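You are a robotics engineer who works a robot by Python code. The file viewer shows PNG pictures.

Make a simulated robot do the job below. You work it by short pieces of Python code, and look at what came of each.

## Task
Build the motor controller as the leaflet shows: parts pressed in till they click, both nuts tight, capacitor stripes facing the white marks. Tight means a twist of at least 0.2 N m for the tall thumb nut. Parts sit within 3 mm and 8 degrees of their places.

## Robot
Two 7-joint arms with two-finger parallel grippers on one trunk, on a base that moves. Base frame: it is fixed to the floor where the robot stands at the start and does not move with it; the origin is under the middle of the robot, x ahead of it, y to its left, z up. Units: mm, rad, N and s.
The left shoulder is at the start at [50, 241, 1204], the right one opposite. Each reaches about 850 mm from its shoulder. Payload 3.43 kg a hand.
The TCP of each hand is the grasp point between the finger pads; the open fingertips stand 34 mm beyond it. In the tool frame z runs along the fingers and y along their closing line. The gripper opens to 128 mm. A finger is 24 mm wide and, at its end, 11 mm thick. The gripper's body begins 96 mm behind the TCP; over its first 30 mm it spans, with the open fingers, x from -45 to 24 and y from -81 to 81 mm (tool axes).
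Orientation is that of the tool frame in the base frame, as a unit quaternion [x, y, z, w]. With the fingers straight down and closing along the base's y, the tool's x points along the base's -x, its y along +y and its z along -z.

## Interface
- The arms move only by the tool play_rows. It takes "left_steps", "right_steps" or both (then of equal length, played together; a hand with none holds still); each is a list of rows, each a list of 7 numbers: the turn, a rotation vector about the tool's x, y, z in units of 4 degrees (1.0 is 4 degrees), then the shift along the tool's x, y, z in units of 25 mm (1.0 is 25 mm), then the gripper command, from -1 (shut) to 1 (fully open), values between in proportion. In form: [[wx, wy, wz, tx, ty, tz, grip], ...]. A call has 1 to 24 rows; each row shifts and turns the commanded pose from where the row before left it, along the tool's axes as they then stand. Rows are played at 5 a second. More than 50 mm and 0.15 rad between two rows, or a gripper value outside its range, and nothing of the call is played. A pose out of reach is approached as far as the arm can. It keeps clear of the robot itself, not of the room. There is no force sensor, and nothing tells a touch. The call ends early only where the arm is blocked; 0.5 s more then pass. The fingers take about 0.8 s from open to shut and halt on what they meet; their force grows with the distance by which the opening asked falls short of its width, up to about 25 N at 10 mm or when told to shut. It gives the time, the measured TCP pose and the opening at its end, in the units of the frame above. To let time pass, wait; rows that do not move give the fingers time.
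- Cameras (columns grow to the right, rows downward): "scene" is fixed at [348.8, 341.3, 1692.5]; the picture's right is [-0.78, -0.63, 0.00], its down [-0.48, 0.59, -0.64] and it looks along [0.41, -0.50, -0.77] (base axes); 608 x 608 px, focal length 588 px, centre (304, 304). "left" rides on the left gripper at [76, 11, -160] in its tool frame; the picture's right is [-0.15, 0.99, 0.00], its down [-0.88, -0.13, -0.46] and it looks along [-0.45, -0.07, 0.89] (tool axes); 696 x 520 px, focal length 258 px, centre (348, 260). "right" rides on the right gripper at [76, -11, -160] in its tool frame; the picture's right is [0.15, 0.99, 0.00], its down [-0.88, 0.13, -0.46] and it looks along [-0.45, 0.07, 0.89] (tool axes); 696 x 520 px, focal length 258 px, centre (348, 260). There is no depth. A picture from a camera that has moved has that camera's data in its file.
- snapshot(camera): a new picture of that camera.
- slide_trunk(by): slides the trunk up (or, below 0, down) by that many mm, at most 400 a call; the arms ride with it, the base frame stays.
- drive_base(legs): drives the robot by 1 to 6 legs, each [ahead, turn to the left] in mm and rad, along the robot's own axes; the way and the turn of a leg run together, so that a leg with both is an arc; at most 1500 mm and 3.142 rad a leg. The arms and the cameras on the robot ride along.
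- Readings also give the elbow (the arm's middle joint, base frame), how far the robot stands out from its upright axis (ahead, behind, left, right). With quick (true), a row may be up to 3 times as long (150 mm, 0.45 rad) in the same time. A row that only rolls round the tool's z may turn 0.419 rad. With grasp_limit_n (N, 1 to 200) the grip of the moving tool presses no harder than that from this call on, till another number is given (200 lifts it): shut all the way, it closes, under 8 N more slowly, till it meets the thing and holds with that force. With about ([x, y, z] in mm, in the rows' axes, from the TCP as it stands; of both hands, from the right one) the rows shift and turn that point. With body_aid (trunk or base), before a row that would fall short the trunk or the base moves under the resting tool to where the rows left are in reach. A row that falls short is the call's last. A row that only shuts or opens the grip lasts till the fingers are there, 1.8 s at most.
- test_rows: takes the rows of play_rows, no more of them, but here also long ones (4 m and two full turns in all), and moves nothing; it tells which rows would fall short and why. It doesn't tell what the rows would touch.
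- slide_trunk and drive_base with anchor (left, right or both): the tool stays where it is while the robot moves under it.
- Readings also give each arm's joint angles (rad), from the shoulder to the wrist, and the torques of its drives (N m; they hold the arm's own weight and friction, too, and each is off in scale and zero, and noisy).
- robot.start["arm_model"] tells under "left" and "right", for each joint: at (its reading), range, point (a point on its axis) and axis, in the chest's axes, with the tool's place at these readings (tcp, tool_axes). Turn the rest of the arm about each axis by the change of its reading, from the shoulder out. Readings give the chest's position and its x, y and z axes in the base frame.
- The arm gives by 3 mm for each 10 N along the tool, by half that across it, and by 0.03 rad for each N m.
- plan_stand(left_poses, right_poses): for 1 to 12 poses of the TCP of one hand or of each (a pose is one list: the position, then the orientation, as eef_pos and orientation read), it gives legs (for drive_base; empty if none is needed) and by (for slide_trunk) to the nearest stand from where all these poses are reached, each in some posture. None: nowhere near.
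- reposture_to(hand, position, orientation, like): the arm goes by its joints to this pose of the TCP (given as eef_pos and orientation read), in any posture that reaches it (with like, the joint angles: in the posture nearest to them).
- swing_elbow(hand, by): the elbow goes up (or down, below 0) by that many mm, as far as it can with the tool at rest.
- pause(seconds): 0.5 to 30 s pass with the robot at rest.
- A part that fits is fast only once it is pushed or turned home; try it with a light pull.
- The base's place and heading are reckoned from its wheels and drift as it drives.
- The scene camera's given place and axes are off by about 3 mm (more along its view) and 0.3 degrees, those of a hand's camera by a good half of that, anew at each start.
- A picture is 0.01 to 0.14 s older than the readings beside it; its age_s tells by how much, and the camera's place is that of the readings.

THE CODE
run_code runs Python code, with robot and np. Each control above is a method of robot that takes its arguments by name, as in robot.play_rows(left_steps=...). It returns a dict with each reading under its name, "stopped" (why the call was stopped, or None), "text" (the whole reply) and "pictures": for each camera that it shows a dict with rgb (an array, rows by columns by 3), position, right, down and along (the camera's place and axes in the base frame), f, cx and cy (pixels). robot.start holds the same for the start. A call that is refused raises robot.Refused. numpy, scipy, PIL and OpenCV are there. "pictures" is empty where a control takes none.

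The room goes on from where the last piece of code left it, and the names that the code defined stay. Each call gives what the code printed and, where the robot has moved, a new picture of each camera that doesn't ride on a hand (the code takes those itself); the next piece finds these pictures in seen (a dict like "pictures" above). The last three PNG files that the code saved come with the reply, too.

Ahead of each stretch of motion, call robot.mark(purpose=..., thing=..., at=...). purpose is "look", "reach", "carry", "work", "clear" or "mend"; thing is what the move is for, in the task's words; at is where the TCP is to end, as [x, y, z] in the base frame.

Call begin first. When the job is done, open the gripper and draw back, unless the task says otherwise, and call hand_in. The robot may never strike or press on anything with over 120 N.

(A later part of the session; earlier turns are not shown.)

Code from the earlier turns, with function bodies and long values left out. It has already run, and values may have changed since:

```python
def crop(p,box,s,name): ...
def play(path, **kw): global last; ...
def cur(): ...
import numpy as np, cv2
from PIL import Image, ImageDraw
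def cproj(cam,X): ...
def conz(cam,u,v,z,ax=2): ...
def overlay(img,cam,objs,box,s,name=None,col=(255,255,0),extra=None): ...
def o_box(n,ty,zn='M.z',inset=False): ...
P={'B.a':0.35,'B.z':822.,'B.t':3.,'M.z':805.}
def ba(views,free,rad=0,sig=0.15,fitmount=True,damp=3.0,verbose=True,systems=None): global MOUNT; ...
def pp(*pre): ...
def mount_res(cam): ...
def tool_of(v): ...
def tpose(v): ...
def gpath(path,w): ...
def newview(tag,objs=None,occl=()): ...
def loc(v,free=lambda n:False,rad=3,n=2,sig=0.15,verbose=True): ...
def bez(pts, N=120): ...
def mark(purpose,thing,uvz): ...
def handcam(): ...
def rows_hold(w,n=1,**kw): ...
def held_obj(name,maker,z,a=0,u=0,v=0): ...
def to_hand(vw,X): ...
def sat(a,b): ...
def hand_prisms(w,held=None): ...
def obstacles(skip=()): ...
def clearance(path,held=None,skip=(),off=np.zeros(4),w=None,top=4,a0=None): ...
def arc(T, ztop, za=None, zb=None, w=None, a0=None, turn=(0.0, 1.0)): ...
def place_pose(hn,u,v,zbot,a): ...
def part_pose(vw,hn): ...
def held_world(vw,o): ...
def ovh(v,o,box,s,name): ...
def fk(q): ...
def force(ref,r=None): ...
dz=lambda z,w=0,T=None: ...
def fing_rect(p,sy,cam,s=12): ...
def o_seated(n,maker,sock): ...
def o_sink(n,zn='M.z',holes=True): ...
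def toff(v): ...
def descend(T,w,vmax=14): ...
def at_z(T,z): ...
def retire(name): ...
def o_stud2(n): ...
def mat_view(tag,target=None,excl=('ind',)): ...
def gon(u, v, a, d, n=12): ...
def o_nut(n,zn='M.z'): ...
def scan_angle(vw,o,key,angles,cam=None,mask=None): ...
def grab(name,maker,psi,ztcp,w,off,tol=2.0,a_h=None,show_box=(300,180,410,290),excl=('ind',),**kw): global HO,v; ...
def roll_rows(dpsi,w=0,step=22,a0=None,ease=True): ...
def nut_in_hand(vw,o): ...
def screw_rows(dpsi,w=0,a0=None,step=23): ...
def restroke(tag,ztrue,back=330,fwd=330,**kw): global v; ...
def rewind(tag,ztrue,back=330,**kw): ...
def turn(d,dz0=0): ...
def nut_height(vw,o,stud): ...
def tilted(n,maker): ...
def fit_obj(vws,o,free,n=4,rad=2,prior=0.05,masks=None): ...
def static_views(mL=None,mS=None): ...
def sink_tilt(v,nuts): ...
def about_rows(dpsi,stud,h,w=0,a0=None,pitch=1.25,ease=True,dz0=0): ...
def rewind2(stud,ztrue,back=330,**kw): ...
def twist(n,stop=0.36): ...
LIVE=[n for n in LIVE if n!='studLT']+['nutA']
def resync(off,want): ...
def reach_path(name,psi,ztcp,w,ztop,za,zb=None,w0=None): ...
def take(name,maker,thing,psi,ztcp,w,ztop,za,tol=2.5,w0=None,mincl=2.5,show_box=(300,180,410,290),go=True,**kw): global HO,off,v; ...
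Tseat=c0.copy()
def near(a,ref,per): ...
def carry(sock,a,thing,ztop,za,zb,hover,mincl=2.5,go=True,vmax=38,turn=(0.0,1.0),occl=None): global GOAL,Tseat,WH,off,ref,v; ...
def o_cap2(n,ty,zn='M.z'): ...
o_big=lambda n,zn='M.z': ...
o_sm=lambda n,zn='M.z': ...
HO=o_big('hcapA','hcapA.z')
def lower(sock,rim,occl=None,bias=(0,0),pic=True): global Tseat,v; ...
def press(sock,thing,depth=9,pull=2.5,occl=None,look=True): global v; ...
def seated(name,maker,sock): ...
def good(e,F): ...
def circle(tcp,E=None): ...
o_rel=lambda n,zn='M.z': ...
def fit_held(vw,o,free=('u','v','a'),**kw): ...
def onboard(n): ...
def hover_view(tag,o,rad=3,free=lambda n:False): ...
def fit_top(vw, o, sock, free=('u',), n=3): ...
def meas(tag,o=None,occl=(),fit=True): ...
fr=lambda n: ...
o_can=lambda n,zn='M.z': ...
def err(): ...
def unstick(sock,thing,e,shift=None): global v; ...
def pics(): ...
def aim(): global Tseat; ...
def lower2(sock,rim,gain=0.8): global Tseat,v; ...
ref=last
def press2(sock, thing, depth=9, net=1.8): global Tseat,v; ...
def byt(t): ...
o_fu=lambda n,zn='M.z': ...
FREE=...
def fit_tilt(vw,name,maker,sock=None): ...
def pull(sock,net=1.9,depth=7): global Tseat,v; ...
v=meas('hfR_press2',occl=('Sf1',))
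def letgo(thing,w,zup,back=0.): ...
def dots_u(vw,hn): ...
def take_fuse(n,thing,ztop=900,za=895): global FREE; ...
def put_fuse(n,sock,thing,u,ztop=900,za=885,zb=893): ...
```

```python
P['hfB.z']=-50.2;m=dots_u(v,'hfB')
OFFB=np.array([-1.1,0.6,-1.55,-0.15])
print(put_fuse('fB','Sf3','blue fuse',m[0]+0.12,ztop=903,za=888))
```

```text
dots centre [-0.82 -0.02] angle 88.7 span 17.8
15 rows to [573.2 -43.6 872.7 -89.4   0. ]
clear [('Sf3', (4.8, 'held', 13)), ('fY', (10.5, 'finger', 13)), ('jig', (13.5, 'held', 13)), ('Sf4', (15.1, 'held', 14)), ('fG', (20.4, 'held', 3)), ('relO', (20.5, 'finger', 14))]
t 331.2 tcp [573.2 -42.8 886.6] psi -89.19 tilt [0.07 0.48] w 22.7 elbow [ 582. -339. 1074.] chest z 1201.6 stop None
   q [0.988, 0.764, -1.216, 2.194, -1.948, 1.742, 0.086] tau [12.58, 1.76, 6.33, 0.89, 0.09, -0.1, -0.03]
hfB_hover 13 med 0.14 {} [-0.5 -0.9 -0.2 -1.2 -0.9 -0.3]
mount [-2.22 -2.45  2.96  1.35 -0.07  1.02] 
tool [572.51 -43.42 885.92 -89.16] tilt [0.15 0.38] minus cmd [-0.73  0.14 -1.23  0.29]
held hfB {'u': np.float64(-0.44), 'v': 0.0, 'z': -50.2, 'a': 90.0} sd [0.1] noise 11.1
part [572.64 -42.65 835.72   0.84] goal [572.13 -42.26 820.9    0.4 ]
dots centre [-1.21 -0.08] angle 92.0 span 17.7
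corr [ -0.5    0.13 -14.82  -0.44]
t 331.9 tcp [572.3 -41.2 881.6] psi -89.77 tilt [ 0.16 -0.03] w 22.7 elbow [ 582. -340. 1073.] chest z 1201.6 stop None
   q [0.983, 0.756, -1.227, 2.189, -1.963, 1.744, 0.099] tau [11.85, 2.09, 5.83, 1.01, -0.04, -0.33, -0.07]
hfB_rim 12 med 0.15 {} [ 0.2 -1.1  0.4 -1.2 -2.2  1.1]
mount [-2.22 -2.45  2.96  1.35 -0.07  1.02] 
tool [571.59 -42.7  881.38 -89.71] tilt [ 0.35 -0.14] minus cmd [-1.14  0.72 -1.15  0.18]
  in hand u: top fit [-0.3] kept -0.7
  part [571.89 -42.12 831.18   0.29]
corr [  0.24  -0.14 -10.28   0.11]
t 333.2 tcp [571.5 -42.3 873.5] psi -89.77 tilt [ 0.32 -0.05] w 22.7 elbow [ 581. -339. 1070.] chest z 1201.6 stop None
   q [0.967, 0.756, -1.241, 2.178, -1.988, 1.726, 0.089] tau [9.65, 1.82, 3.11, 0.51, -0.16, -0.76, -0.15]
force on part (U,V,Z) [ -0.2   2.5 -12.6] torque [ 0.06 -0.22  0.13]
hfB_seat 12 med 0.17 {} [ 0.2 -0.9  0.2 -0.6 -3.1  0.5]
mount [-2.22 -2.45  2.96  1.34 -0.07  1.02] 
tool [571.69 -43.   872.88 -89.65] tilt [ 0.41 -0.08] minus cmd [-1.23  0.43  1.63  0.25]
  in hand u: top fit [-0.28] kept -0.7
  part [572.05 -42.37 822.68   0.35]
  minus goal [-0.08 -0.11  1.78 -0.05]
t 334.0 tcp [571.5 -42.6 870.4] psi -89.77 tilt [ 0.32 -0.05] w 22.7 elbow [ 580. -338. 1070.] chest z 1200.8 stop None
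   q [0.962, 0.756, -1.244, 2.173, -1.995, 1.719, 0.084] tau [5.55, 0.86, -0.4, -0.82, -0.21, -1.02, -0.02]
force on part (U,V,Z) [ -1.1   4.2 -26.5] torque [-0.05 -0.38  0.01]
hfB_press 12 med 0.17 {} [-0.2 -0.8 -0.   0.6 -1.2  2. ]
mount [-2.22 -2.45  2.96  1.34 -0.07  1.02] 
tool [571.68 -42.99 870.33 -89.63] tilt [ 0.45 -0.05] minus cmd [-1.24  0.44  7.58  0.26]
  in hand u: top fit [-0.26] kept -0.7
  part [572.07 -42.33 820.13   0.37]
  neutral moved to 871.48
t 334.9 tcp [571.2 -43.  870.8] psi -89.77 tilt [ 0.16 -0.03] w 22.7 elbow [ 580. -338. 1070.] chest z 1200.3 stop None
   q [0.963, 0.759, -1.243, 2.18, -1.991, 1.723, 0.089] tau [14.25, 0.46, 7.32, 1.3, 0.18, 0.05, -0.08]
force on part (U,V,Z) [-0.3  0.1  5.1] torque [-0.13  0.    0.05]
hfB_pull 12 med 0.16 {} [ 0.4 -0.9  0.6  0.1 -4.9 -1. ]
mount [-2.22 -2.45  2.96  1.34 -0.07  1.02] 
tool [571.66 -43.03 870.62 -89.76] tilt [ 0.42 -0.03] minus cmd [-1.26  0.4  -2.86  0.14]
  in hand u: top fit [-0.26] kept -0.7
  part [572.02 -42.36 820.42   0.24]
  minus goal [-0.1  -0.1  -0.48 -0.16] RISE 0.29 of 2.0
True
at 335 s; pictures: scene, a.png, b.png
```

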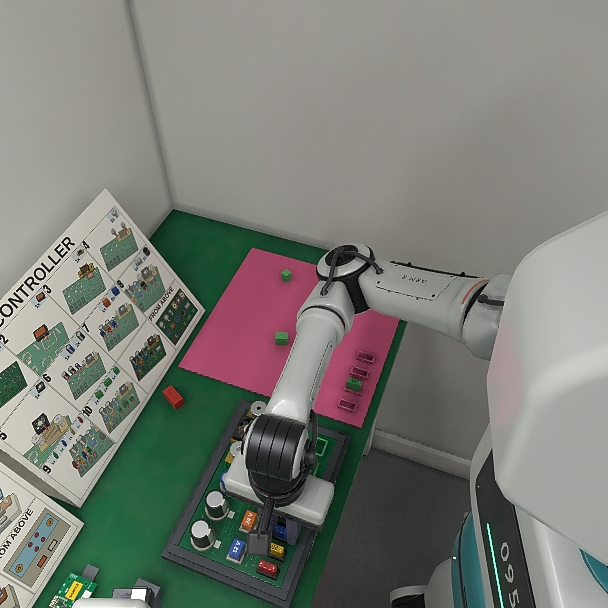

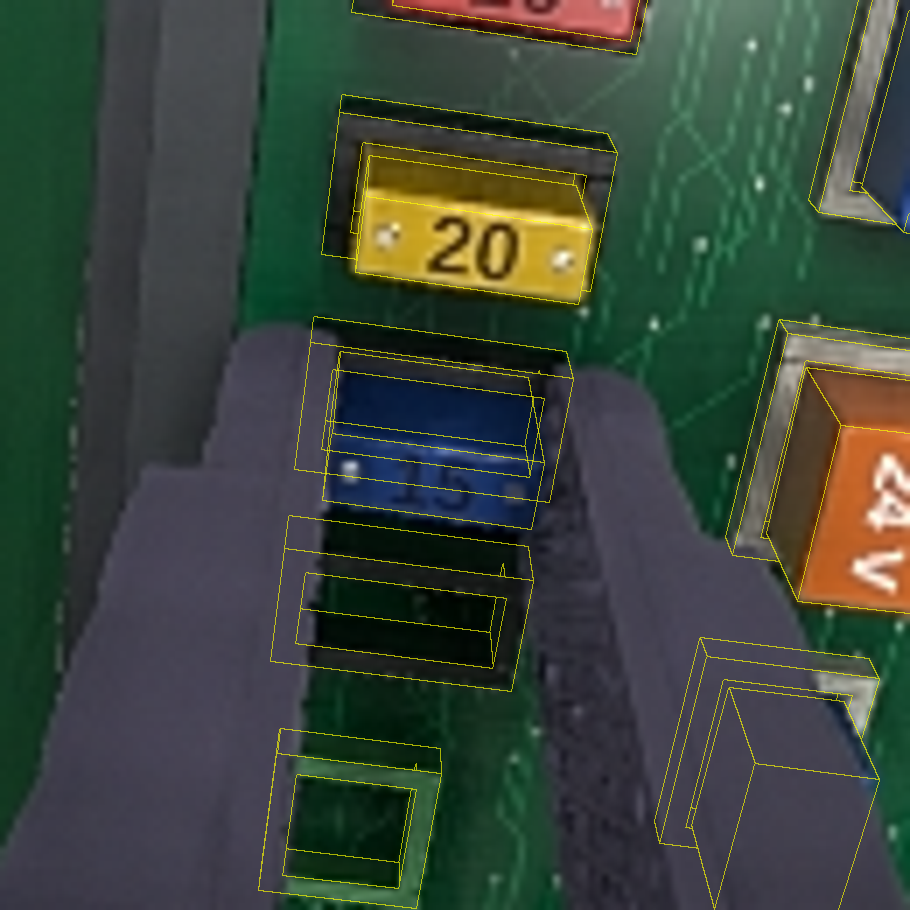

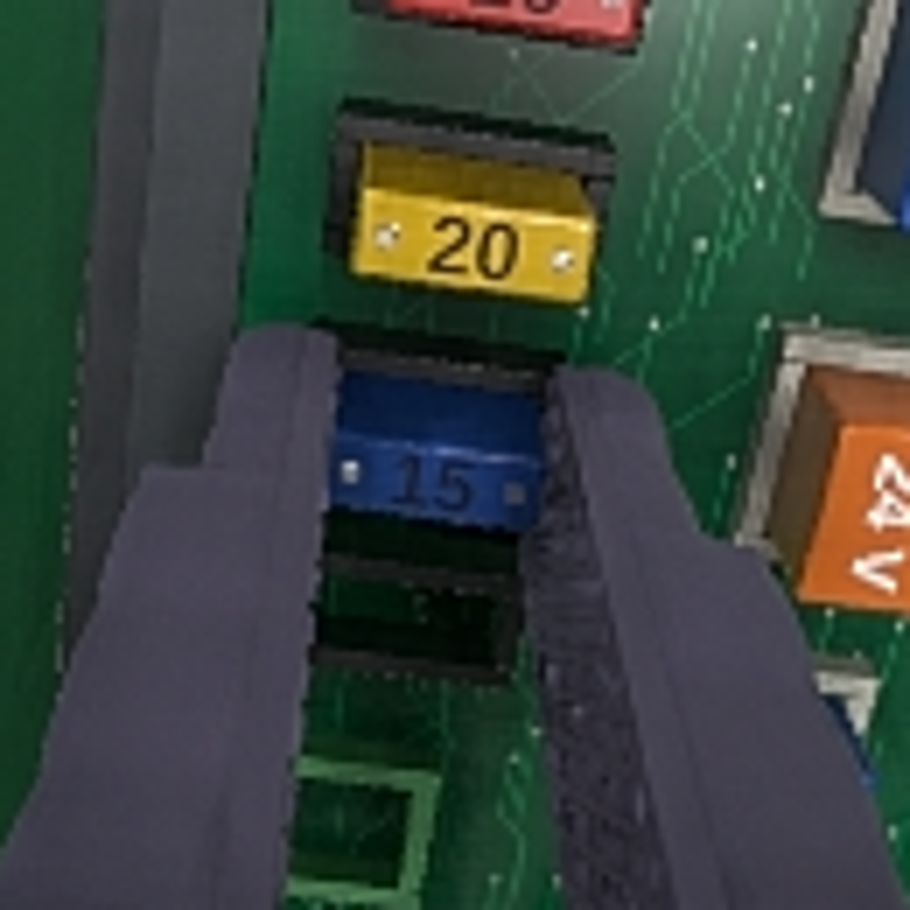

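```python
seated('fB',o_fu,'Sf3');P['fB.z']=821.5
letgo('blue fuse',35,897)
print(take_fuse('fG','green fuse'))
```

```text
t 335.8 tcp [571.5 -43.2 870.3] psi -89.77 tilt [ 0.07 -0.09] w 34.8 elbow [ 580. -338. 1070.] chest z 1200.6 stop None
   q [0.963, 0.757, -1.243, 2.176, -1.99, 1.723, 0.087] tau [12.83, 1.48, 5.49, 1.32, -0.04, -0.23, -0.06]
clear [('fB', (6.0, 'finger', 0)), ('fG', (6.1, 'finger', 12)), ('fY', (8.3, 'finger', 0)), ('Sf4', (9.5, 'finger', 0)), ('relO', (14.0, 'finger', 0)), ('jig', (15.1, 'finger', 0))]
t 338.8 tcp [ 552.7 -326.9  854.7] psi -89.77 tilt [ 0.07 -0.09] w 34.8 elbow [ 393. -519. 1256.] chest z 1200.6 stop None
   q [0.691, 1.852, -1.297, 2.342, -1.841, 1.005, -0.623] tau [2.27, 10.79, 3.95, 0.36, -0.06, -0.3, -0.05]
fG_pre 6 med 0.26 {'can': 0.7} [ 1.4  0.6 -0.7 -0.4 -0.8 -1.8]
mount [-2.22 -2.45  2.96  1.34 -0.07  1.02] max step 0.37
tool [ 553.85 -326.33  854.25  -89.93] tilt [ 0.18 -0.1 ] minus cmd [-1.73  2.26 -0.75 -0.23]
fG [np.float64(554.94), np.float64(-326.11), np.float64(0.65)] moved [np.float64(0.15), np.float64(0.39), np.float64(0.22)] seen
in hand frame [ -0.31   0.93 -50.88]
t 339.8 tcp [ 552.6 -326.9  854.8] psi -89.77 tilt [ 0.07 -0.09] w 23.1 elbow [ 389. -519. 1256.] chest z 1200.6 stop None
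   q [0.691, 1.852, -1.297, 2.342, -1.841, 1.005, -0.623] tau [2.75, 9.63, 4.18, 0.14, -0.01, -0.17, -0.1]
tool [ 553.74 -326.39  854.35  -89.92] tilt [ 0.18 -0.07] minus cmd [-1.84  2.2  -0.65 -0.22]
held hfG {'u': np.float64(0.34), 'v': np.float64(0.28), 'z': -51.37, 'a': np.float64(90.17)} sd [0.08 0.43 0.67] noise 10.5
mat-based u -0.33
dots centre [ 0.14 -0.11] angle 90.4 span 17.6
True
at 340 s; pictures: scene, a.png
```

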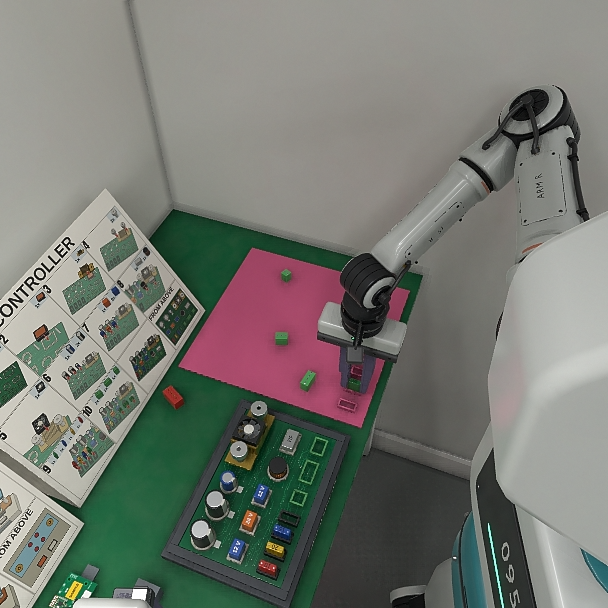

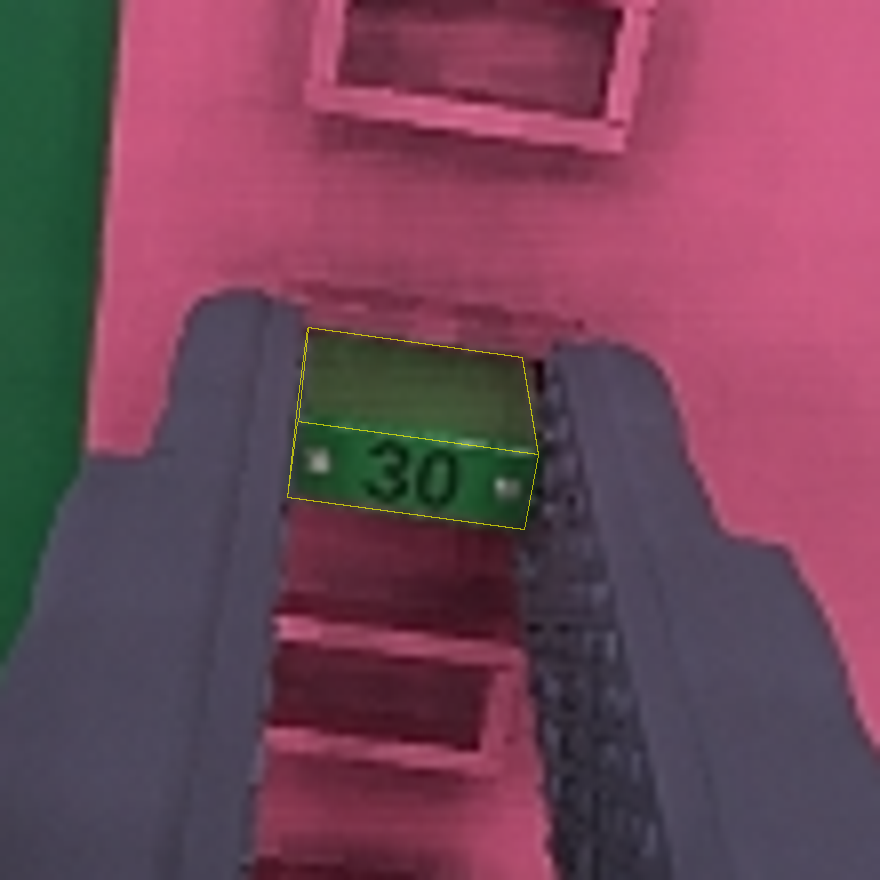

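```python
P['hfG.z']=-50.9;m=dots_u(v,'hfG')
print(put_fuse('fG','Sf4','green fuse',m[0],ztop=901,za=886))
```

```text
dots centre [-0.05 -0.15] angle 90.4 span 17.5
12 rows to [573.4 -68.8 873.4 -89.4   0. ]
clear [('Sf4', (4.8, 'held', 10)), ('fB', (10.0, 'finger', 11)), ('jig', (13.5, 'held', 10)), ('St2', (20.9, 'held', 9)), ('relO', (21.1, 'finger', 11)), ('relB2', (21.2, 'finger', 11))]
t 342.4 tcp [573.2 -67.6 887.2] psi -89.36 tilt [0.09 0.07] w 23.1 elbow [ 571. -365. 1081.] chest z 1202.3 stop None
   q [0.937, 0.843, -1.175, 2.238, -1.957, 1.738, 0.044] tau [11.03, 2.74, 5.51, 1.05, -0.02, -0.29, -0.12]
hfG_hover 14 med 0.14 {} [ 0.4 -0.5 -0.3 -0.6 -3.4 -0.6]
mount [-2.22 -2.45  2.96  1.34 -0.07  1.02] 
tool [573.45 -67.68 886.19 -89.4 ] tilt [0.28 0.08] minus cmd [ 0.07  1.11 -1.66  0.05]
held hfG {'u': np.float64(0.22), 'v': 0.0, 'z': -50.9, 'a': 90.0} sd [0.17] noise 12.5
part [573.7  -67.83 835.29   0.6 ] goal [572.28 -68.14 820.9    0.4 ]
dots centre [ 0.05 -0.02] angle 90.5 span 17.7
corr [ -1.42  -0.58 -14.39  -0.2 ]
t 343.1 tcp [569.8 -68.6 882.3] psi -89.77 tilt [0.09 0.07] w 23.1 elbow [ 569. -362. 1078.] chest z 1202.2 stop None
   q [0.929, 0.846, -1.18, 2.241, -1.967, 1.73, 0.054] tau [11.11, 1.84, 4.65, 1.07, -0.07, -0.26, -0.03]
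hfG_rim 14 med 0.16 {} [ 0.6 -0.4  0.2  0.5 -3.  -1.6]
mount [-2.22 -2.45  2.96  1.34 -0.07  1.02] 
tool [571.63 -68.43 882.24 -89.89] tilt [0.28 0.09] minus cmd [-0.33  0.93 -1.42 -0.24]
  in hand u: top fit [0.31] kept -0.05
  part [571.88 -68.3  831.34   0.11]
corr [  0.4    0.16 -10.44   0.29]
t 344.4 tcp [570.8 -68.4 873.6] psi -89.29 tilt [ 0.23 -0.12] w 23.1 elbow [ 568. -366. 1074.] chest z 1202.3 stop None
   q [0.913, 0.846, -1.194, 2.231, -1.991, 1.712, 0.037] tau [8.83, 2.34, 2.88, 0.11, -0.32, -0.73, -0.17]
force on part (U,V,Z) [  0.5   2.1 -11. ] torque [-0.03 -0.13  0.06]
hfG_seat 14 med 0.13 {} [ 0.2 -0.3  0.8  1.  -3.5 -0.1]
mount [-2.22 -2.45  2.96  1.34 -0.07  1.02] 
tool [571.67 -68.46 873.96 -89.38] tilt [0.43 0.03] minus cmd [-0.6   0.91  1.75  0.04]
  in hand u: top fit [0.4] kept -0.05
  part [572.05 -68.38 823.06   0.62]
  minus goal [-0.23 -0.24  2.16  0.22]
t 345.2 tcp [571.1 -68.5 870.4] psi -89.36 tilt [0.41 0.02] w 23.1 elbow [ 567. -367. 1074.] chest z 1204.3 stop None
   q [0.906, 0.846, -1.197, 2.227, -2.005, 1.705, 0.033] tau [4.99, 2.83, -0.22, -0.3, -0.08, -1.01, -0.04]
force on part (U,V,Z) [ -1.3   2.8 -22.5] torque [ 0.05 -0.29 -0.07]
hfG_press 14 med 0.16 {} [ 0.3 -0.7  0.7 -1.3 -5.7 -2.5]
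mount [-2.22 -2.45  2.96  1.34 -0.07  1.02] 
tool [571.63 -68.52 870.71 -89.36] tilt [0.58 0.13] minus cmd [-0.64  0.85  6.99  0.07]
  in hand u: top fit [0.38] kept -0.05
  part [572.14 -68.34 819.81   0.64]
  neutral moved to 872.13
t 346.3 tcp [571.8 -68.1 871.3] psi -89.29 tilt [0.18 0.14] w 23.1 elbow [ 568. -367. 1074.] chest z 1203.1 stop None
   q [0.909, 0.85, -1.196, 2.234, -1.998, 1.709, 0.038] tau [13.23, 2.14, 6.38, 1.92, 0.48, 0.11, -0.02]
force on part (U,V,Z) [-1.9 -1.3  7.7] torque [-0.1   0.05 -0.1 ]
hfG_pull 14 med 0.18 {} [-0.8 -0.6  0.2  0.8 -6.  -1.4]
mount [-2.22 -2.45  2.96  1.34 -0.07  1.02] 
tool [571.6  -68.61 871.45 -89.42] tilt [0.54 0.24] minus cmd [-0.67  0.76 -2.68 -0.  ]
  in hand u: top fit [0.38] kept -0.05
  part [572.09 -68.34 820.55   0.58]
  minus goal [-0.19 -0.21 -0.35  0.18] RISE 0.74 of 2.0
False
at 346 s; pictures: scene, a.png, b.png
```

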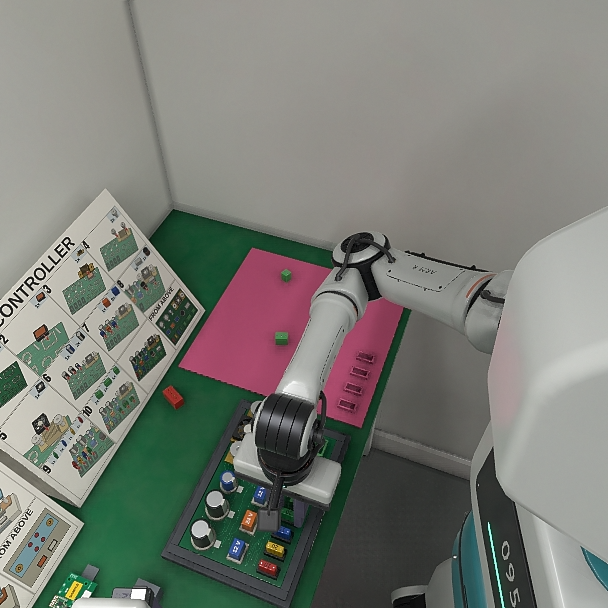

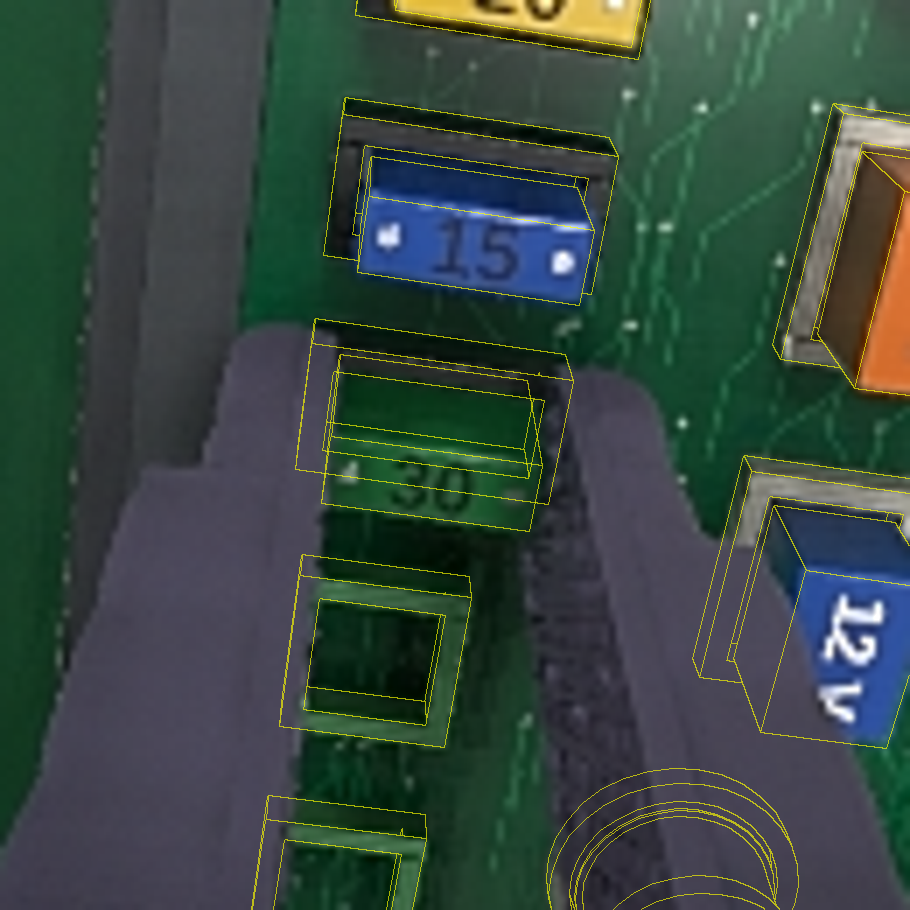

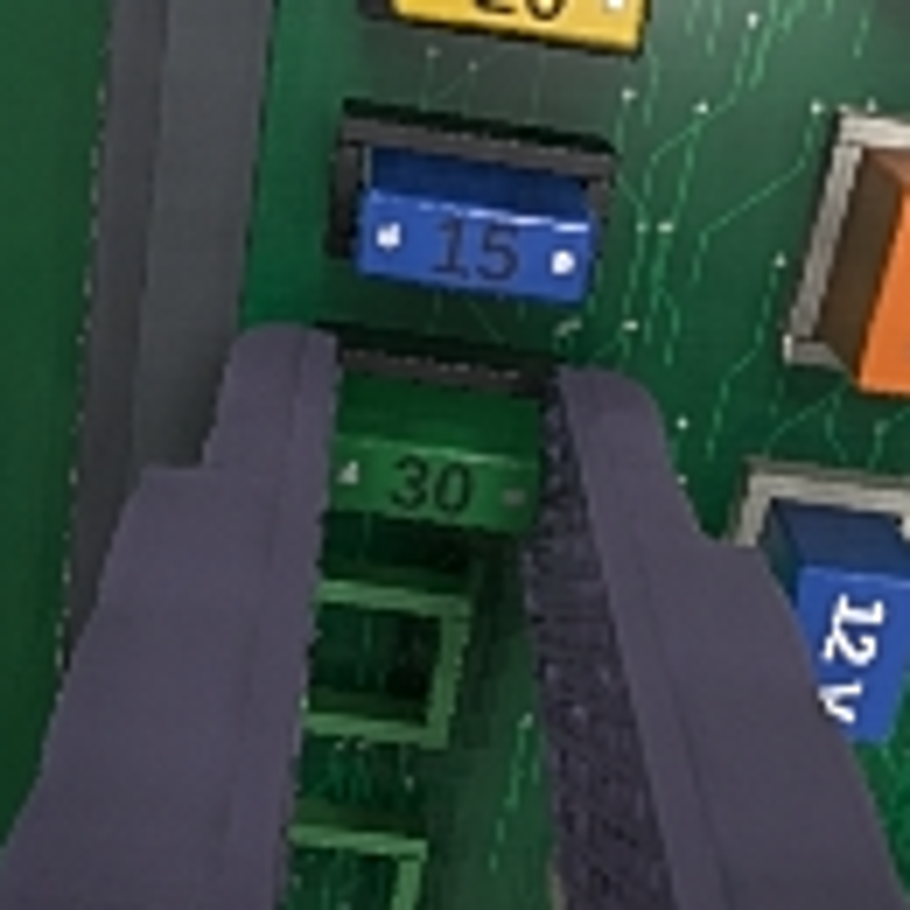

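```python
play([dz(0.0)])
force(ref);v=meas('hfG_neutral',occl=('Sf4',));print(err().round(2))
```

```text
t 346.7 tcp [571.  -67.9 871.1] psi -89.29 tilt [ 0.16 -0.02] w 23.1 elbow [ 568. -367. 1074.] chest z 1203.3 stop None
   q [0.908, 0.85, -1.196, 2.229, -1.997, 1.705, 0.035] tau [11.85, 1.48, 5.74, 1.26, 0.13, -0.11, -0.15]
force on part (U,V,Z) [-0.6 -0.   2.5] torque [-0.14 -0.    0.03]
hfG_neutral 14 med 0.14 {} [ 0.3 -0.3  0.2 -0.3 -3.7 -1.2]
mount [-2.22 -2.45  2.96  1.34 -0.08  1.02] 
tool [571.83 -68.59 871.37 -89.4 ] tilt [0.32 0.19] minus cmd [-0.44  0.77 -0.76  0.03]
  in hand u: top fit [0.34] kept -0.05
  part [572.11 -68.38 820.47   0.6 ]
[-0.16 -0.24 -0.43  0.2 ]
at 347 s; pictures: scene
```

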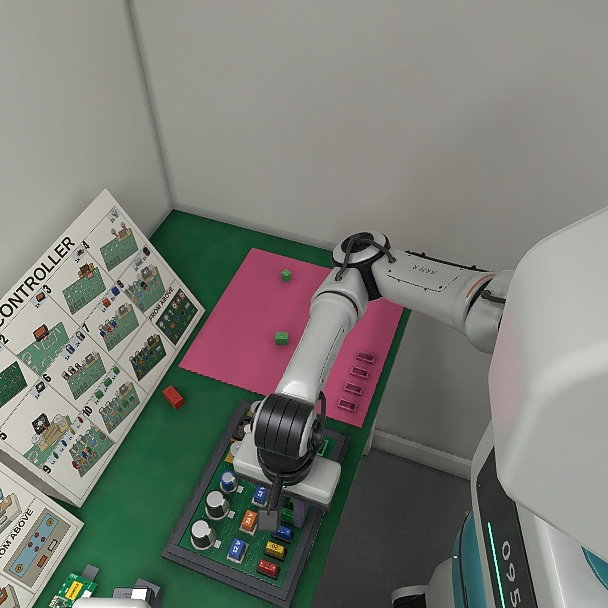

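```python
z_pressed=870.71
def probe(tag,sock='Sf4'):
    global v
    F=force(ref);v=meas(HO.name+'_'+tag,occl=(sock,));tp=tpose(v)[0]
    print('  >>',tag,'cmd above neutral %.2f  rise over pressed %.2f  reading-camera z %.2f  offset %.2f'%(cur()[2]-Tseat[2],tp[2]-z_pressed,v['tool'][1][2]-tp[2],v['off'][2]))
play([dz(1.7),dz(3.2),dz(3.2)]);probe('pull2')
```

```text
t 347.4 tcp [571.7 -68.  872.2] psi -89.36 tilt [-0.07  0.09] w 23.1 elbow [ 567. -366. 1075.] chest z 1203.2 stop None
   q [0.911, 0.848, -1.194, 2.231, -1.993, 1.709, 0.035] tau [13.37, 1.5, 6.93, 1.63, 0.0, -0.02, -0.08]
force on part (U,V,Z) [-0.1 -0.3  7.2] torque [-0.15 -0.01 -0.04]
hfG_pull2 14 med 0.18 {} [-0.9 -0.9 -0.4  1.3 -7.9 -0.4]
mount [-2.22 -2.45  2.96  1.34 -0.08  1.02] 
tool [571.71 -68.56 871.79 -89.4 ] tilt [0.44 0.2 ] minus cmd [-0.56  0.8  -3.54  0.03]
  in hand u: top fit [0.42] kept -0.05
  part [572.1  -68.33 820.89   0.6 ]
  >> pull2 cmd above neutral 3.20  rise over pressed 1.08  reading-camera z 0.43  offset -3.54
at 347 s; pictures: scene
```

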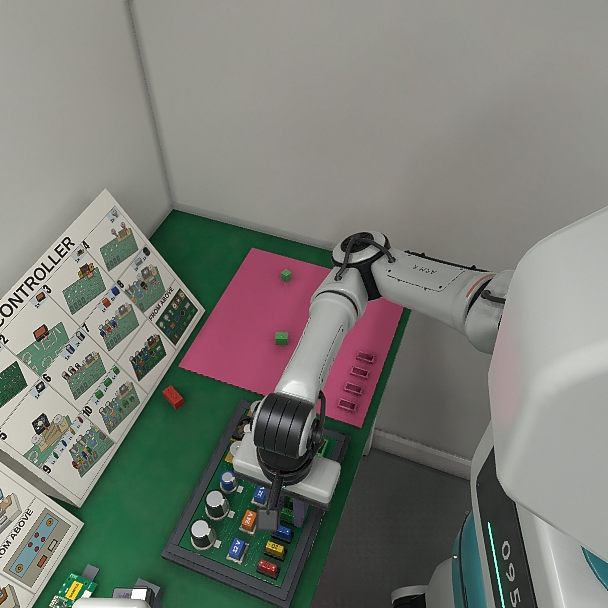

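```python
def pshift(a,b,box,maxit=30):
    x0,y0,x1,y1=box;A_=cv2.GaussianBlur(a.astype(np.float32).mean(2),(0,0),0.7);B_=cv2.GaussianBlur(b.astype(np.float32).mean(2),(0,0),0.7)
    yy,xx=np.mgrid[y0:y1,x0:x1].astype(np.float32);d=np.zeros(2)
    from scipy.ndimage import map_coordinates
    T_=A_[y0:y1,x0:x1];gy,gx=np.gradient(A_);gx=gx[y0:y1,x0:x1];gy=gy[y0:y1,x0:x1]
    for i in range(maxit):
        I=map_coordinates(B_,[yy+d[1],xx+d[0]],order=3)
        J=np.c_[gx.ravel(),gy.ravel(),T_.ravel(),np.ones(T_.size)];s=np.linalg.lstsq(J,I.ravel(),rcond=None)[0]
        d-=s[:2]/s[2]
        if np.abs(s[:2]).max()<1e-3: break
    return d
boxes={'held':(341,232,365,246),'ownrim':(341,214,366,223),'prev':(338,196,378,217),'next':(334,250,359,279)}
for hn,tags in(('hfG',['seat','pull','neutral','pull2']),('hfB',['seat','pull']),('hfY',['seat','pull']),('hfR',['seat','pull','press2'])):
    a=byt(hn+'_press')
    for t in tags:
        w_=byt(hn+'_'+t);print(hn,t,'loc rise %.2f'%(tpose(w_)[0][2]-tpose(a)[0][2]),{k:pshift(a['img'],w_['img'],bx).round(2).tolist() for k,bx in boxes.items()})
im=np.hstack([byt('hfG_'+t)['img'][190:285,325:385] for t in('press','pull','neutral','pull2')])
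Image.fromarray(np.clip(im*1.6,0,255).astype(np.uint8)).resize((240*6,95*6),Image.BICUBIC).save('a.png')
```

```text
hfG seat loc rise 3.25 {'held': [-0.04, -0.07], 'ownrim': [1.43, -1.04], 'prev': [-0.1, -1.16], 'next': [0.07, -1.8]}
hfG pull loc rise 0.74 {'held': [0.02, -0.0], 'ownrim': [1.44, -0.05], 'prev': [0.13, -0.27], 'next': [0.13, -0.29]}
hfG neutral loc rise 0.66 {'held': [0.0, -0.02], 'ownrim': [1.98, -0.01], 'prev': [-0.11, -0.33], 'next': [0.05, -0.4]}
hfG pull2 loc rise 1.08 {'held': [0.02, 0.01], 'ownrim': [2.27, 0.09], 'prev': [0.12, -0.3], 'next': [0.06, -0.42]}
hfB seat loc rise 2.55 {'held': [-0.0, -0.05], 'ownrim': [0.14, -0.97], 'prev': [-0.23, -0.96], 'next': [0.2, -1.33]}
hfB pull loc rise 0.29 {'held': [-0.02, 0.02], 'ownrim': [0.55, -0.08], 'prev': [-0.07, -0.19], 'next': [0.07, -0.08]}
hfY seat loc rise 4.38 {'held': [0.01, -0.11], 'ownrim': [-0.99, -1.84], 'prev': [-0.22, -1.65], 'next': [0.33, -2.31]}
hfY pull loc rise 0.60 {'held': [0.01, 0.01], 'ownrim': [0.6, -0.15], 'prev': [-0.03, -0.19], 'next': [0.16, -0.17]}
hfR seat loc rise 4.35 {'held': [-0.0, -0.08], 'ownrim': [-2.65, -1.98], 'prev': [-3.14, -1.87], 'next': [0.41, -2.21]}
hfR pull loc rise 0.26 {'held': [-0.01, -0.01], 'ownrim': [1.31, 0.01], 'prev': [1.6, -0.03], 'next': [0.05, -0.08]}
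hfR press2 loc rise -0.00 {'held': [-0.02, -0.01], 'ownrim': [0.05, 0.01], 'prev': [0.46, 0.02], 'next': [0.01, 0.1]}
at 347 s; pictures: a.png
```

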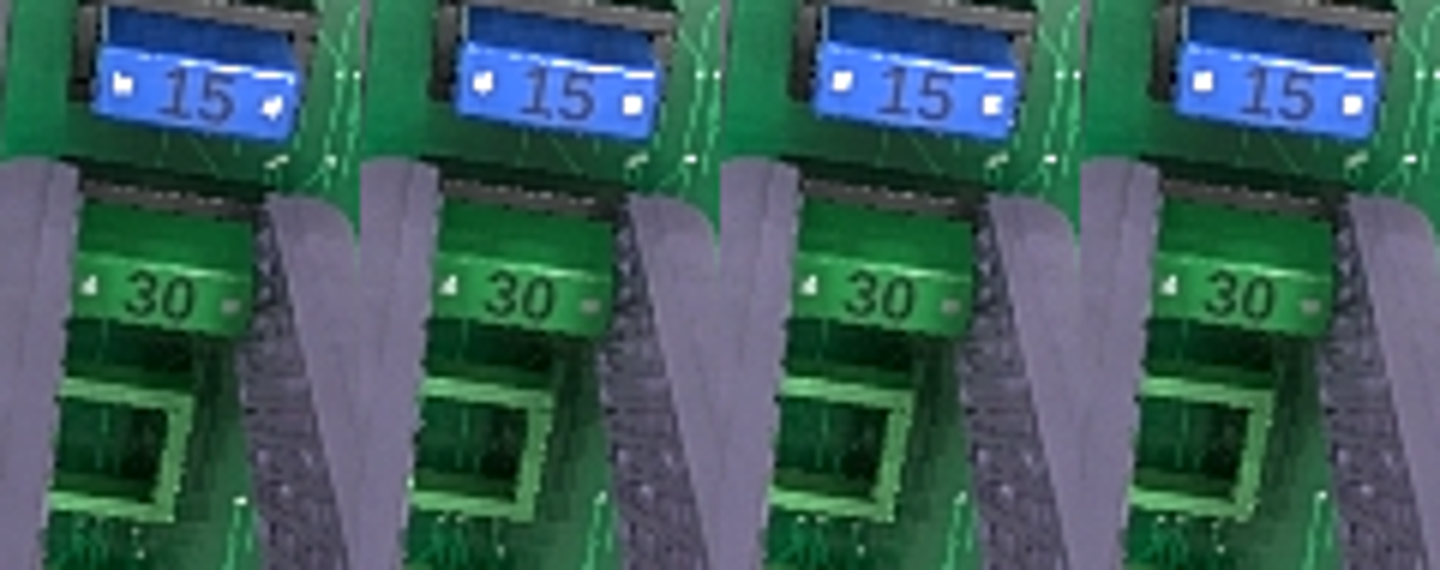

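```python
play([dz(-0.5),dz(-5),dz(-9),dz(-9)]);probe('press2')
play([dz(-4.5),dz(-0.3),dz(-0.3)]);probe('neutral2')
a=byt('hfG_press')
for t in('press2','neutral2'):
    w_=byt('hfG_'+t);print(t,{k:pshift(a['img'],w_['img'],bx).round(2).tolist() for k,bx in boxes.items()})
```

```text
t 348.3 tcp [572.1 -68.7 870.4] psi -89.04 tilt [0.34 0.11] w 23.1 elbow [ 566. -369. 1075.] chest z 1203.6 stop None
   q [0.904, 0.848, -1.197, 2.227, -2.005, 1.705, 0.031] tau [6.15, 2.63, -0.04, -0.35, -0.11, -1.05, -0.01]
force on part (U,V,Z) [ -1.1   3.1 -21. ] torque [ 0.02 -0.26 -0.1 ]
hfG_press2 14 med 0.16 {} [-0.2 -0.2  0.1  0.5 -2.8 -0.5]
mount [-2.22 -2.45  2.96  1.33 -0.08  1.02] 
tool [571.69 -68.51 870.71 -89.33] tilt [0.55 0.13] minus cmd [-0.58  0.86  7.58  0.09]
  in hand u: top fit [0.42] kept -0.05
  part [572.17 -68.34 819.81   0.67]
  >> press2 cmd above neutral -9.00  rise over pressed 0.00  reading-camera z -0.08  offset 7.58
t 349.0 tcp [572.2 -68.5 870.5] psi -89.20 tilt [ 0.14 -0.18] w 23.1 elbow [ 567. -366. 1073.] chest z 1202.9 stop None
   q [0.909, 0.843, -1.197, 2.225, -1.998, 1.712, 0.037] tau [11.29, 0.94, 5.87, 1.35, -0.08, -1.14, -0.11]
force on part (U,V,Z) [-0.1  3.8 -0.6] torque [-0.04 -0.03 -0.01]
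hfG_neutral2 14 med 0.15 {} [-0.4 -0.1  0.5 -0.  -2.3 -0.5]
mount [-2.22 -2.45  2.96  1.33 -0.08  1.02] 
tool [571.9  -68.32 870.82 -89.36] tilt [ 0.28 -0.12] minus cmd [-0.37  1.04 -1.01  0.06]
  in hand u: top fit [0.39] kept -0.05
  part [572.15 -68.37 819.92   0.64]
  >> neutral2 cmd above neutral -0.30  rise over pressed 0.11  reading-camera z -0.53  offset -1.01
press2 {'held': [-0.0, 0.01], 'ownrim': [0.04, 0.01], 'prev': [-0.01, 0.01], 'next': [-0.02, -0.02]}
neutral2 {'held': [0.01, 0.0], 'ownrim': [0.07, 0.08], 'prev': [-0.22, 0.14], 'next': [0.02, -0.18]}
at 349 s; pictures: scene
```

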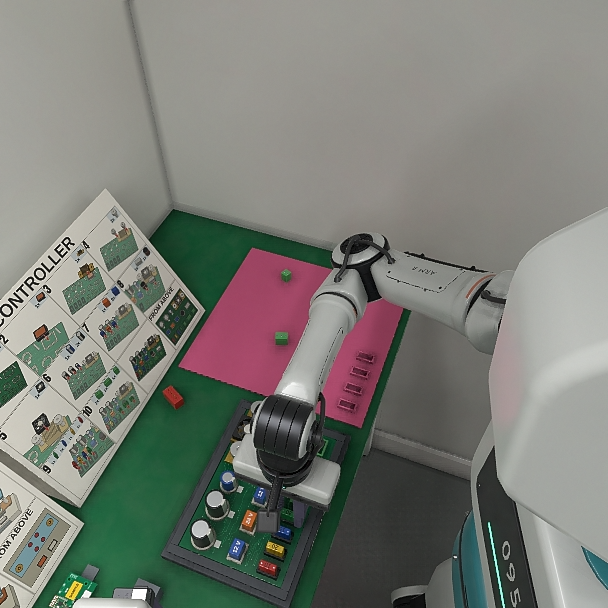

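```python
seated('fG',o_fu,'Sf4');P['fG.z']=821.5
offn=np.array([-0.8,0.7,-1.3,0.]);psi=cur()[3]
def over(n,z,w=6): return np.array([P[n+'.u']-offn[0],P[n+'.v']-offn[1],z,psi,w])
mark('clear','green fuse',at_z(cur(),890))
rows_hold(35)
c0=cur();zu=890.5
mark('work','blue fuse',over('fB',884))
mid=(at_z(c0,zu+1)+over('fB',zu+1))/2;mid[4]=6
path=[at_z(c0,c0[2]+8),at_z(c0,zu-1),mid,over('fB',zu),over('fB',887),over('fB',883),over('fB',879.5),over('fB',876.5),over('fB',876.5)]
clearance(path[:5],off=offn,top=4)
play(path);force(ref)
v=newview('push_fB',[n for n in LIVE if onboard(n)],[n for n in LIVE if not onboard(n)]);off=loc(v,rad=2)
crop(v['p'],(290,170,420,300),7,'b.png')
```

```text
t 349.9 tcp [571.3 -66.5 871. ] psi -89.20 tilt [ 0.14 -0.18] w 34.8 elbow [ 568. -368. 1073.] chest z 1203.3 stop None
   q [0.909, 0.84, -1.199, 2.225, -2.0, 1.714, 0.038] tau [11.07, 2.69, 5.42, 1.0, 0.01, -0.25, -0.11]
clear [('fB', (0.3, 'finger', 4)), ('fG', (3.5, 'finger', 2)), ('fY', (9.9, 'finger', 4)), ('St2', (15.1, 'finger', 0))]
t 351.7 tcp [571.7 -40.9 883.2] psi -89.19 tilt [0.34 0.11] w 5.7 elbow [ 578. -337. 1068.] chest z 1203.7 stop None
   q [0.949, 0.747, -1.197, 2.185, -1.983, 1.759, 0.079] tau [8.32, 2.55, 1.68, -0.33, -0.37, -0.35, -0.05]
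force on part (U,V,Z) [  0.4   1.  -13.5] torque [-0.11 -0.21 -0.06]
push_fB 10 med 0.15 {} [-0.1 -0.6 -0.1 -1.  -1.5  0.2]
mount [-2.22 -2.45  2.96  1.33 -0.08  1.02] 
tool [571.47 -41.61 882.74 -89.35] tilt [0.34 0.05] minus cmd [-1.35  1.45  6.24  0.07]
at 352 s; pictures: scene, b.png
```

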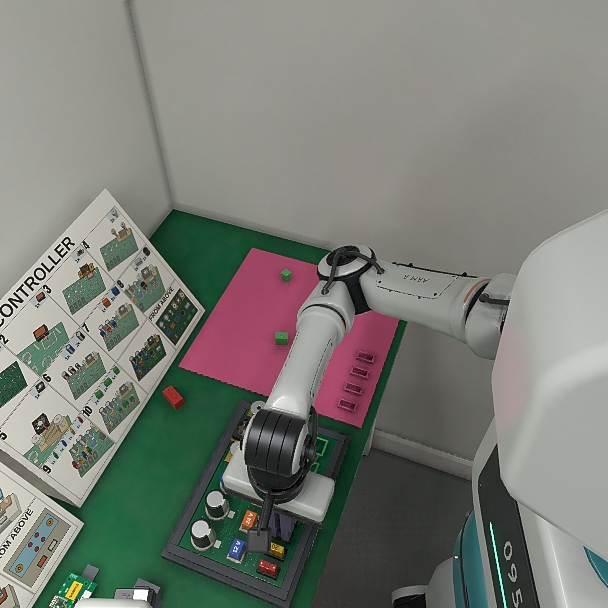

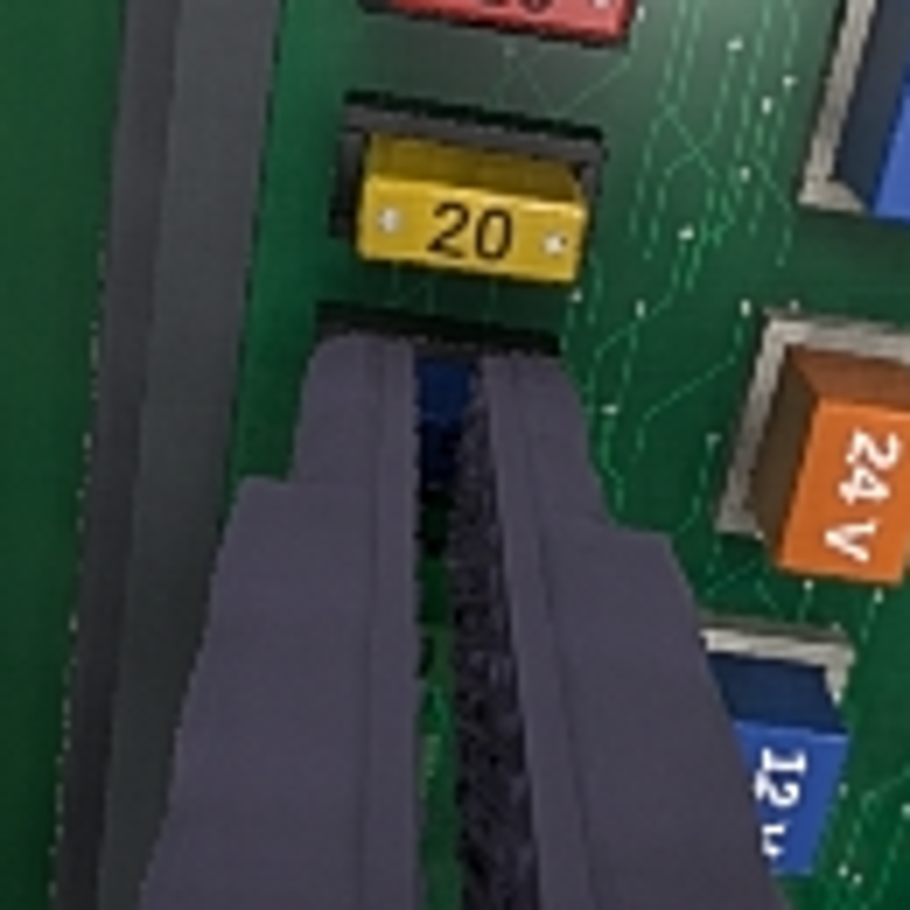

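```python
mark('work','yellow fuse',over('fY',884))
c0=cur();mid=(at_z(c0,zu+1)+over('fY',zu+1))/2
path=[at_z(c0,883),at_z(c0,zu-0.5),mid,over('fY',zu),over('fY',886.5),over('fY',882.5),over('fY',879),over('fY',876),over('fY',876)]
play(path);force(ref)
v=newview('push_fY',[n for n in LIVE if onboard(n)],[n for n in LIVE if not onboard(n)]);off=loc(v,rad=2)
# the terminals in earlier pictures
tiles=[]
for n in('t2','t3','t4'):
    row=[]
    for t in('capC_pre','capB_pre','can_pre','fan_pre','relB2_pre','fG_pre','capA_pre','ind_pre','fY_pre','nutA_pre','sink_pre'):
        w_=byt(t);c=cproj(w_['cam'],np.array([[P[n+'.u'],P[n+'.v'],814.]]))[0];x,y=int(c[0]),int(c[1])
        if 30<x<666 and 30<y<490 and not w_['mask'][y,x]:
            row.append((np.linalg.norm(w_['cam'][1]-[P[n+'.u'],P[n+'.v'],814]),t,w_['img'][y-30:y+30,x-30:x+30],np.degrees(np.arctan2(w_['cam'][1][1]-P[n+'.v'],w_['cam'][1][0]-P[n+'.u']))))
    row=sorted(row,key=lambda r:r[0])[:6];print(n,round(P[n+'.a'],1),[(r[1],round(r[3])) for r in row])
    tiles.append(np.hstack([r[2] for r in row]+[np.zeros((60,60,3),np.uint8)]*(6-len(row))))
im=np.vstack(tiles);Image.fromarray(im).resize((im.shape[1]*4,im.shape[0]*4),Image.BICUBIC).save('a.png')
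```

```text
t 353.6 tcp [570.5 -16.  881.7] psi -89.20 tilt [ 0.46 -0.23] w 5.8 elbow [ 596. -312. 1077.] chest z 1201.6 stop None
   q [1.045, 0.672, -1.29, 2.128, -1.957, 1.731, 0.133] tau [7.71, 0.28, 0.45, -0.12, 0.0, -0.99, -0.04]
force on part (U,V,Z) [ -1.7   4.1 -16.5] torque [-0.24 -0.26 -0.06]
push_fY 9 med 0.16 {} [ 0.8 -0.8  0.  -1.4 -3.9 -1.5]
mount [-2.22 -2.45  2.96  1.33 -0.08  1.02] 
tool [571.8  -16.37 882.38 -89.4 ] tilt [ 0.67 -0.16] minus cmd [-0.89  0.91  6.38  0.02]
t2 70.2 [('nutA_pre', 159), ('capC_pre', 103), ('relB2_pre', 125)]
t3 20.4 [('capC_pre', -14), ('relB2_pre', 156), ('sink_pre', -23), ('nutA_pre', -116), ('can_pre', 62), ('capB_pre', -134)]
t4 82.1 [('relB2_pre', -92), ('fG_pre', 149), ('fY_pre', 135), ('can_pre', 22), ('ind_pre', 22), ('capA_pre', -1)]
at 354 s; pictures: scene, a.png
```

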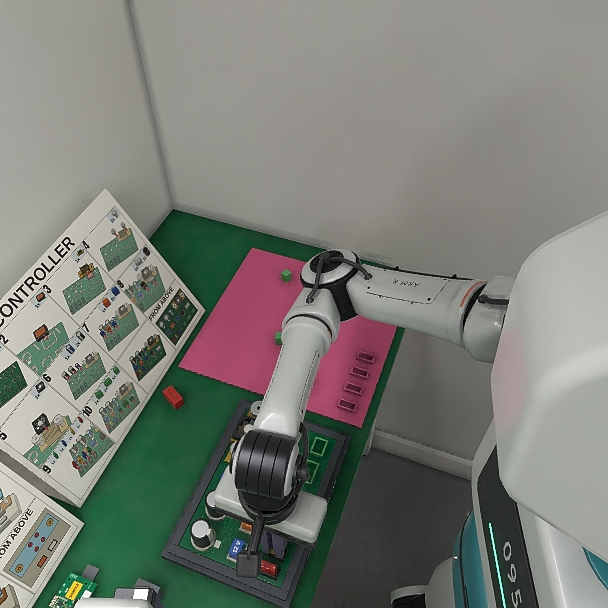

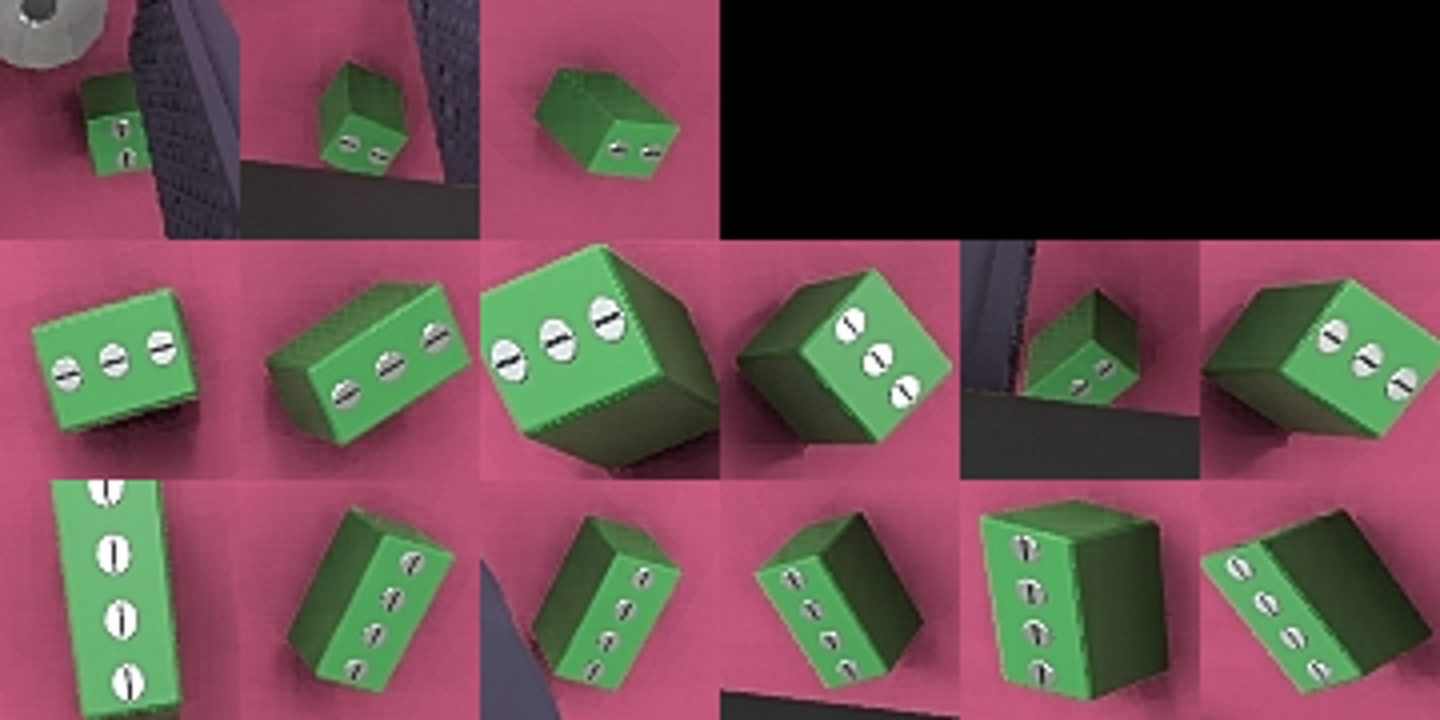

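```python
w_=byt('capC_pre');c=cproj(w_['cam'],np.array([[P['t2.u'],P['t2.v'],814.]]))[0];x,y=int(c[0]),int(c[1])
q=[conz(w_['cam'],x-30+(px-240)/4,y-30+py/4,823.7) for px,py in((347,143),(380,156))];d=q[1]-q[0]
print('screw row',np.degrees(np.arctan2(d[1],d[0])).round(1),np.hypot(*d[:2]).round(1));pp('t2','t2T','t3','t3T','t4','t4T','St2','St3','St4')
o_t=lambda k:(lambda n,zn='M.z':o_box(n,k+'T',zn))
Tseat=cur()
mark('clear','yellow fuse',at_z(cur(),900))
FREE=None;OFFM=np.array([-0.6,1.7,-1.6,0.])
LIVE_keep=list(LIVE)
T,path=reach_path('t2',P['t2.a']-180,848.5,28,920,905,w0=6)
print(np.array(path).round(1));clearance(path[1:],off=OFFM,top=6);print(play(path[:24],test=True))
```

```text
screw row -20.0 8.3
St2: u=570.39 v=-102.01 | St4: u=570.57 v=-145.88 | St3: u=570.88 v=-191.69 | t2: u=765.41 v=-527.65 a=70.16 | t3: u=712.85 v=-377.48 a=20.41 | t4: u=633.73 v=-308.39 a=82.07 | t2T: l=14.12 w=14.30 h=20.45 | t3T: l=22.17 w=14.12 h=20.11 | t4T: l=29.44 w=14.34 h=20.22
[[ 572.7  -17.3  890.9  -89.4    6. ]
 [ 575.5  -24.7  917.5  -90.     6. ]
 [ 588.6  -59.4  920.   -91.2   28. ]
 [ 601.8  -94.4  920.   -92.5   28. ]
 [ 615.  -129.3  920.   -93.8   28. ]
 [ 628.2 -164.3  920.   -95.1   28. ]
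 [ 641.4 -199.2  920.   -96.4   28. ]
 [ 654.6 -234.2  920.   -97.6   28. ]
 [ 667.8 -269.2  920.   -98.9   28. ]
 [ 681.  -304.1  920.  -100.2   28. ]
 [ 694.2 -339.1  920.  -101.5   28. ]
 [ 707.4 -374.   920.  -102.8   28. ]
 [ 720.6 -409.   920.  -104.    28. ]
 [ 733.8 -443.9  920.  -105.3   28. ]
 [ 747.  -478.9  920.  -106.6   28. ]
 [ 760.1 -513.7  919.  -107.9   28. ]
 [ 765.3 -527.5  894.  -108.9   28. ]
 [ 766.  -529.2  875.  -109.6   28. ]
 [ 766.  -529.3  867.2 -109.8   28. ]
 [ 766.  -529.3  857.  -109.8   28. ]
 [ 766.  -529.3  850.1 -109.8   28. ]]
clear [('fY', (-6.4, 'finger', 0)), ('t2', (6.9, 'finger', 19)), ('fB', (8.8, 'finger', 0)), ('fR', (10.0, 'finger', 0)), ('nutB', (13.3, 'finger', 5)), ('fan', (14.3, 'finger', 5))]
every row is in reach
at 354 s; pictures: scene
```

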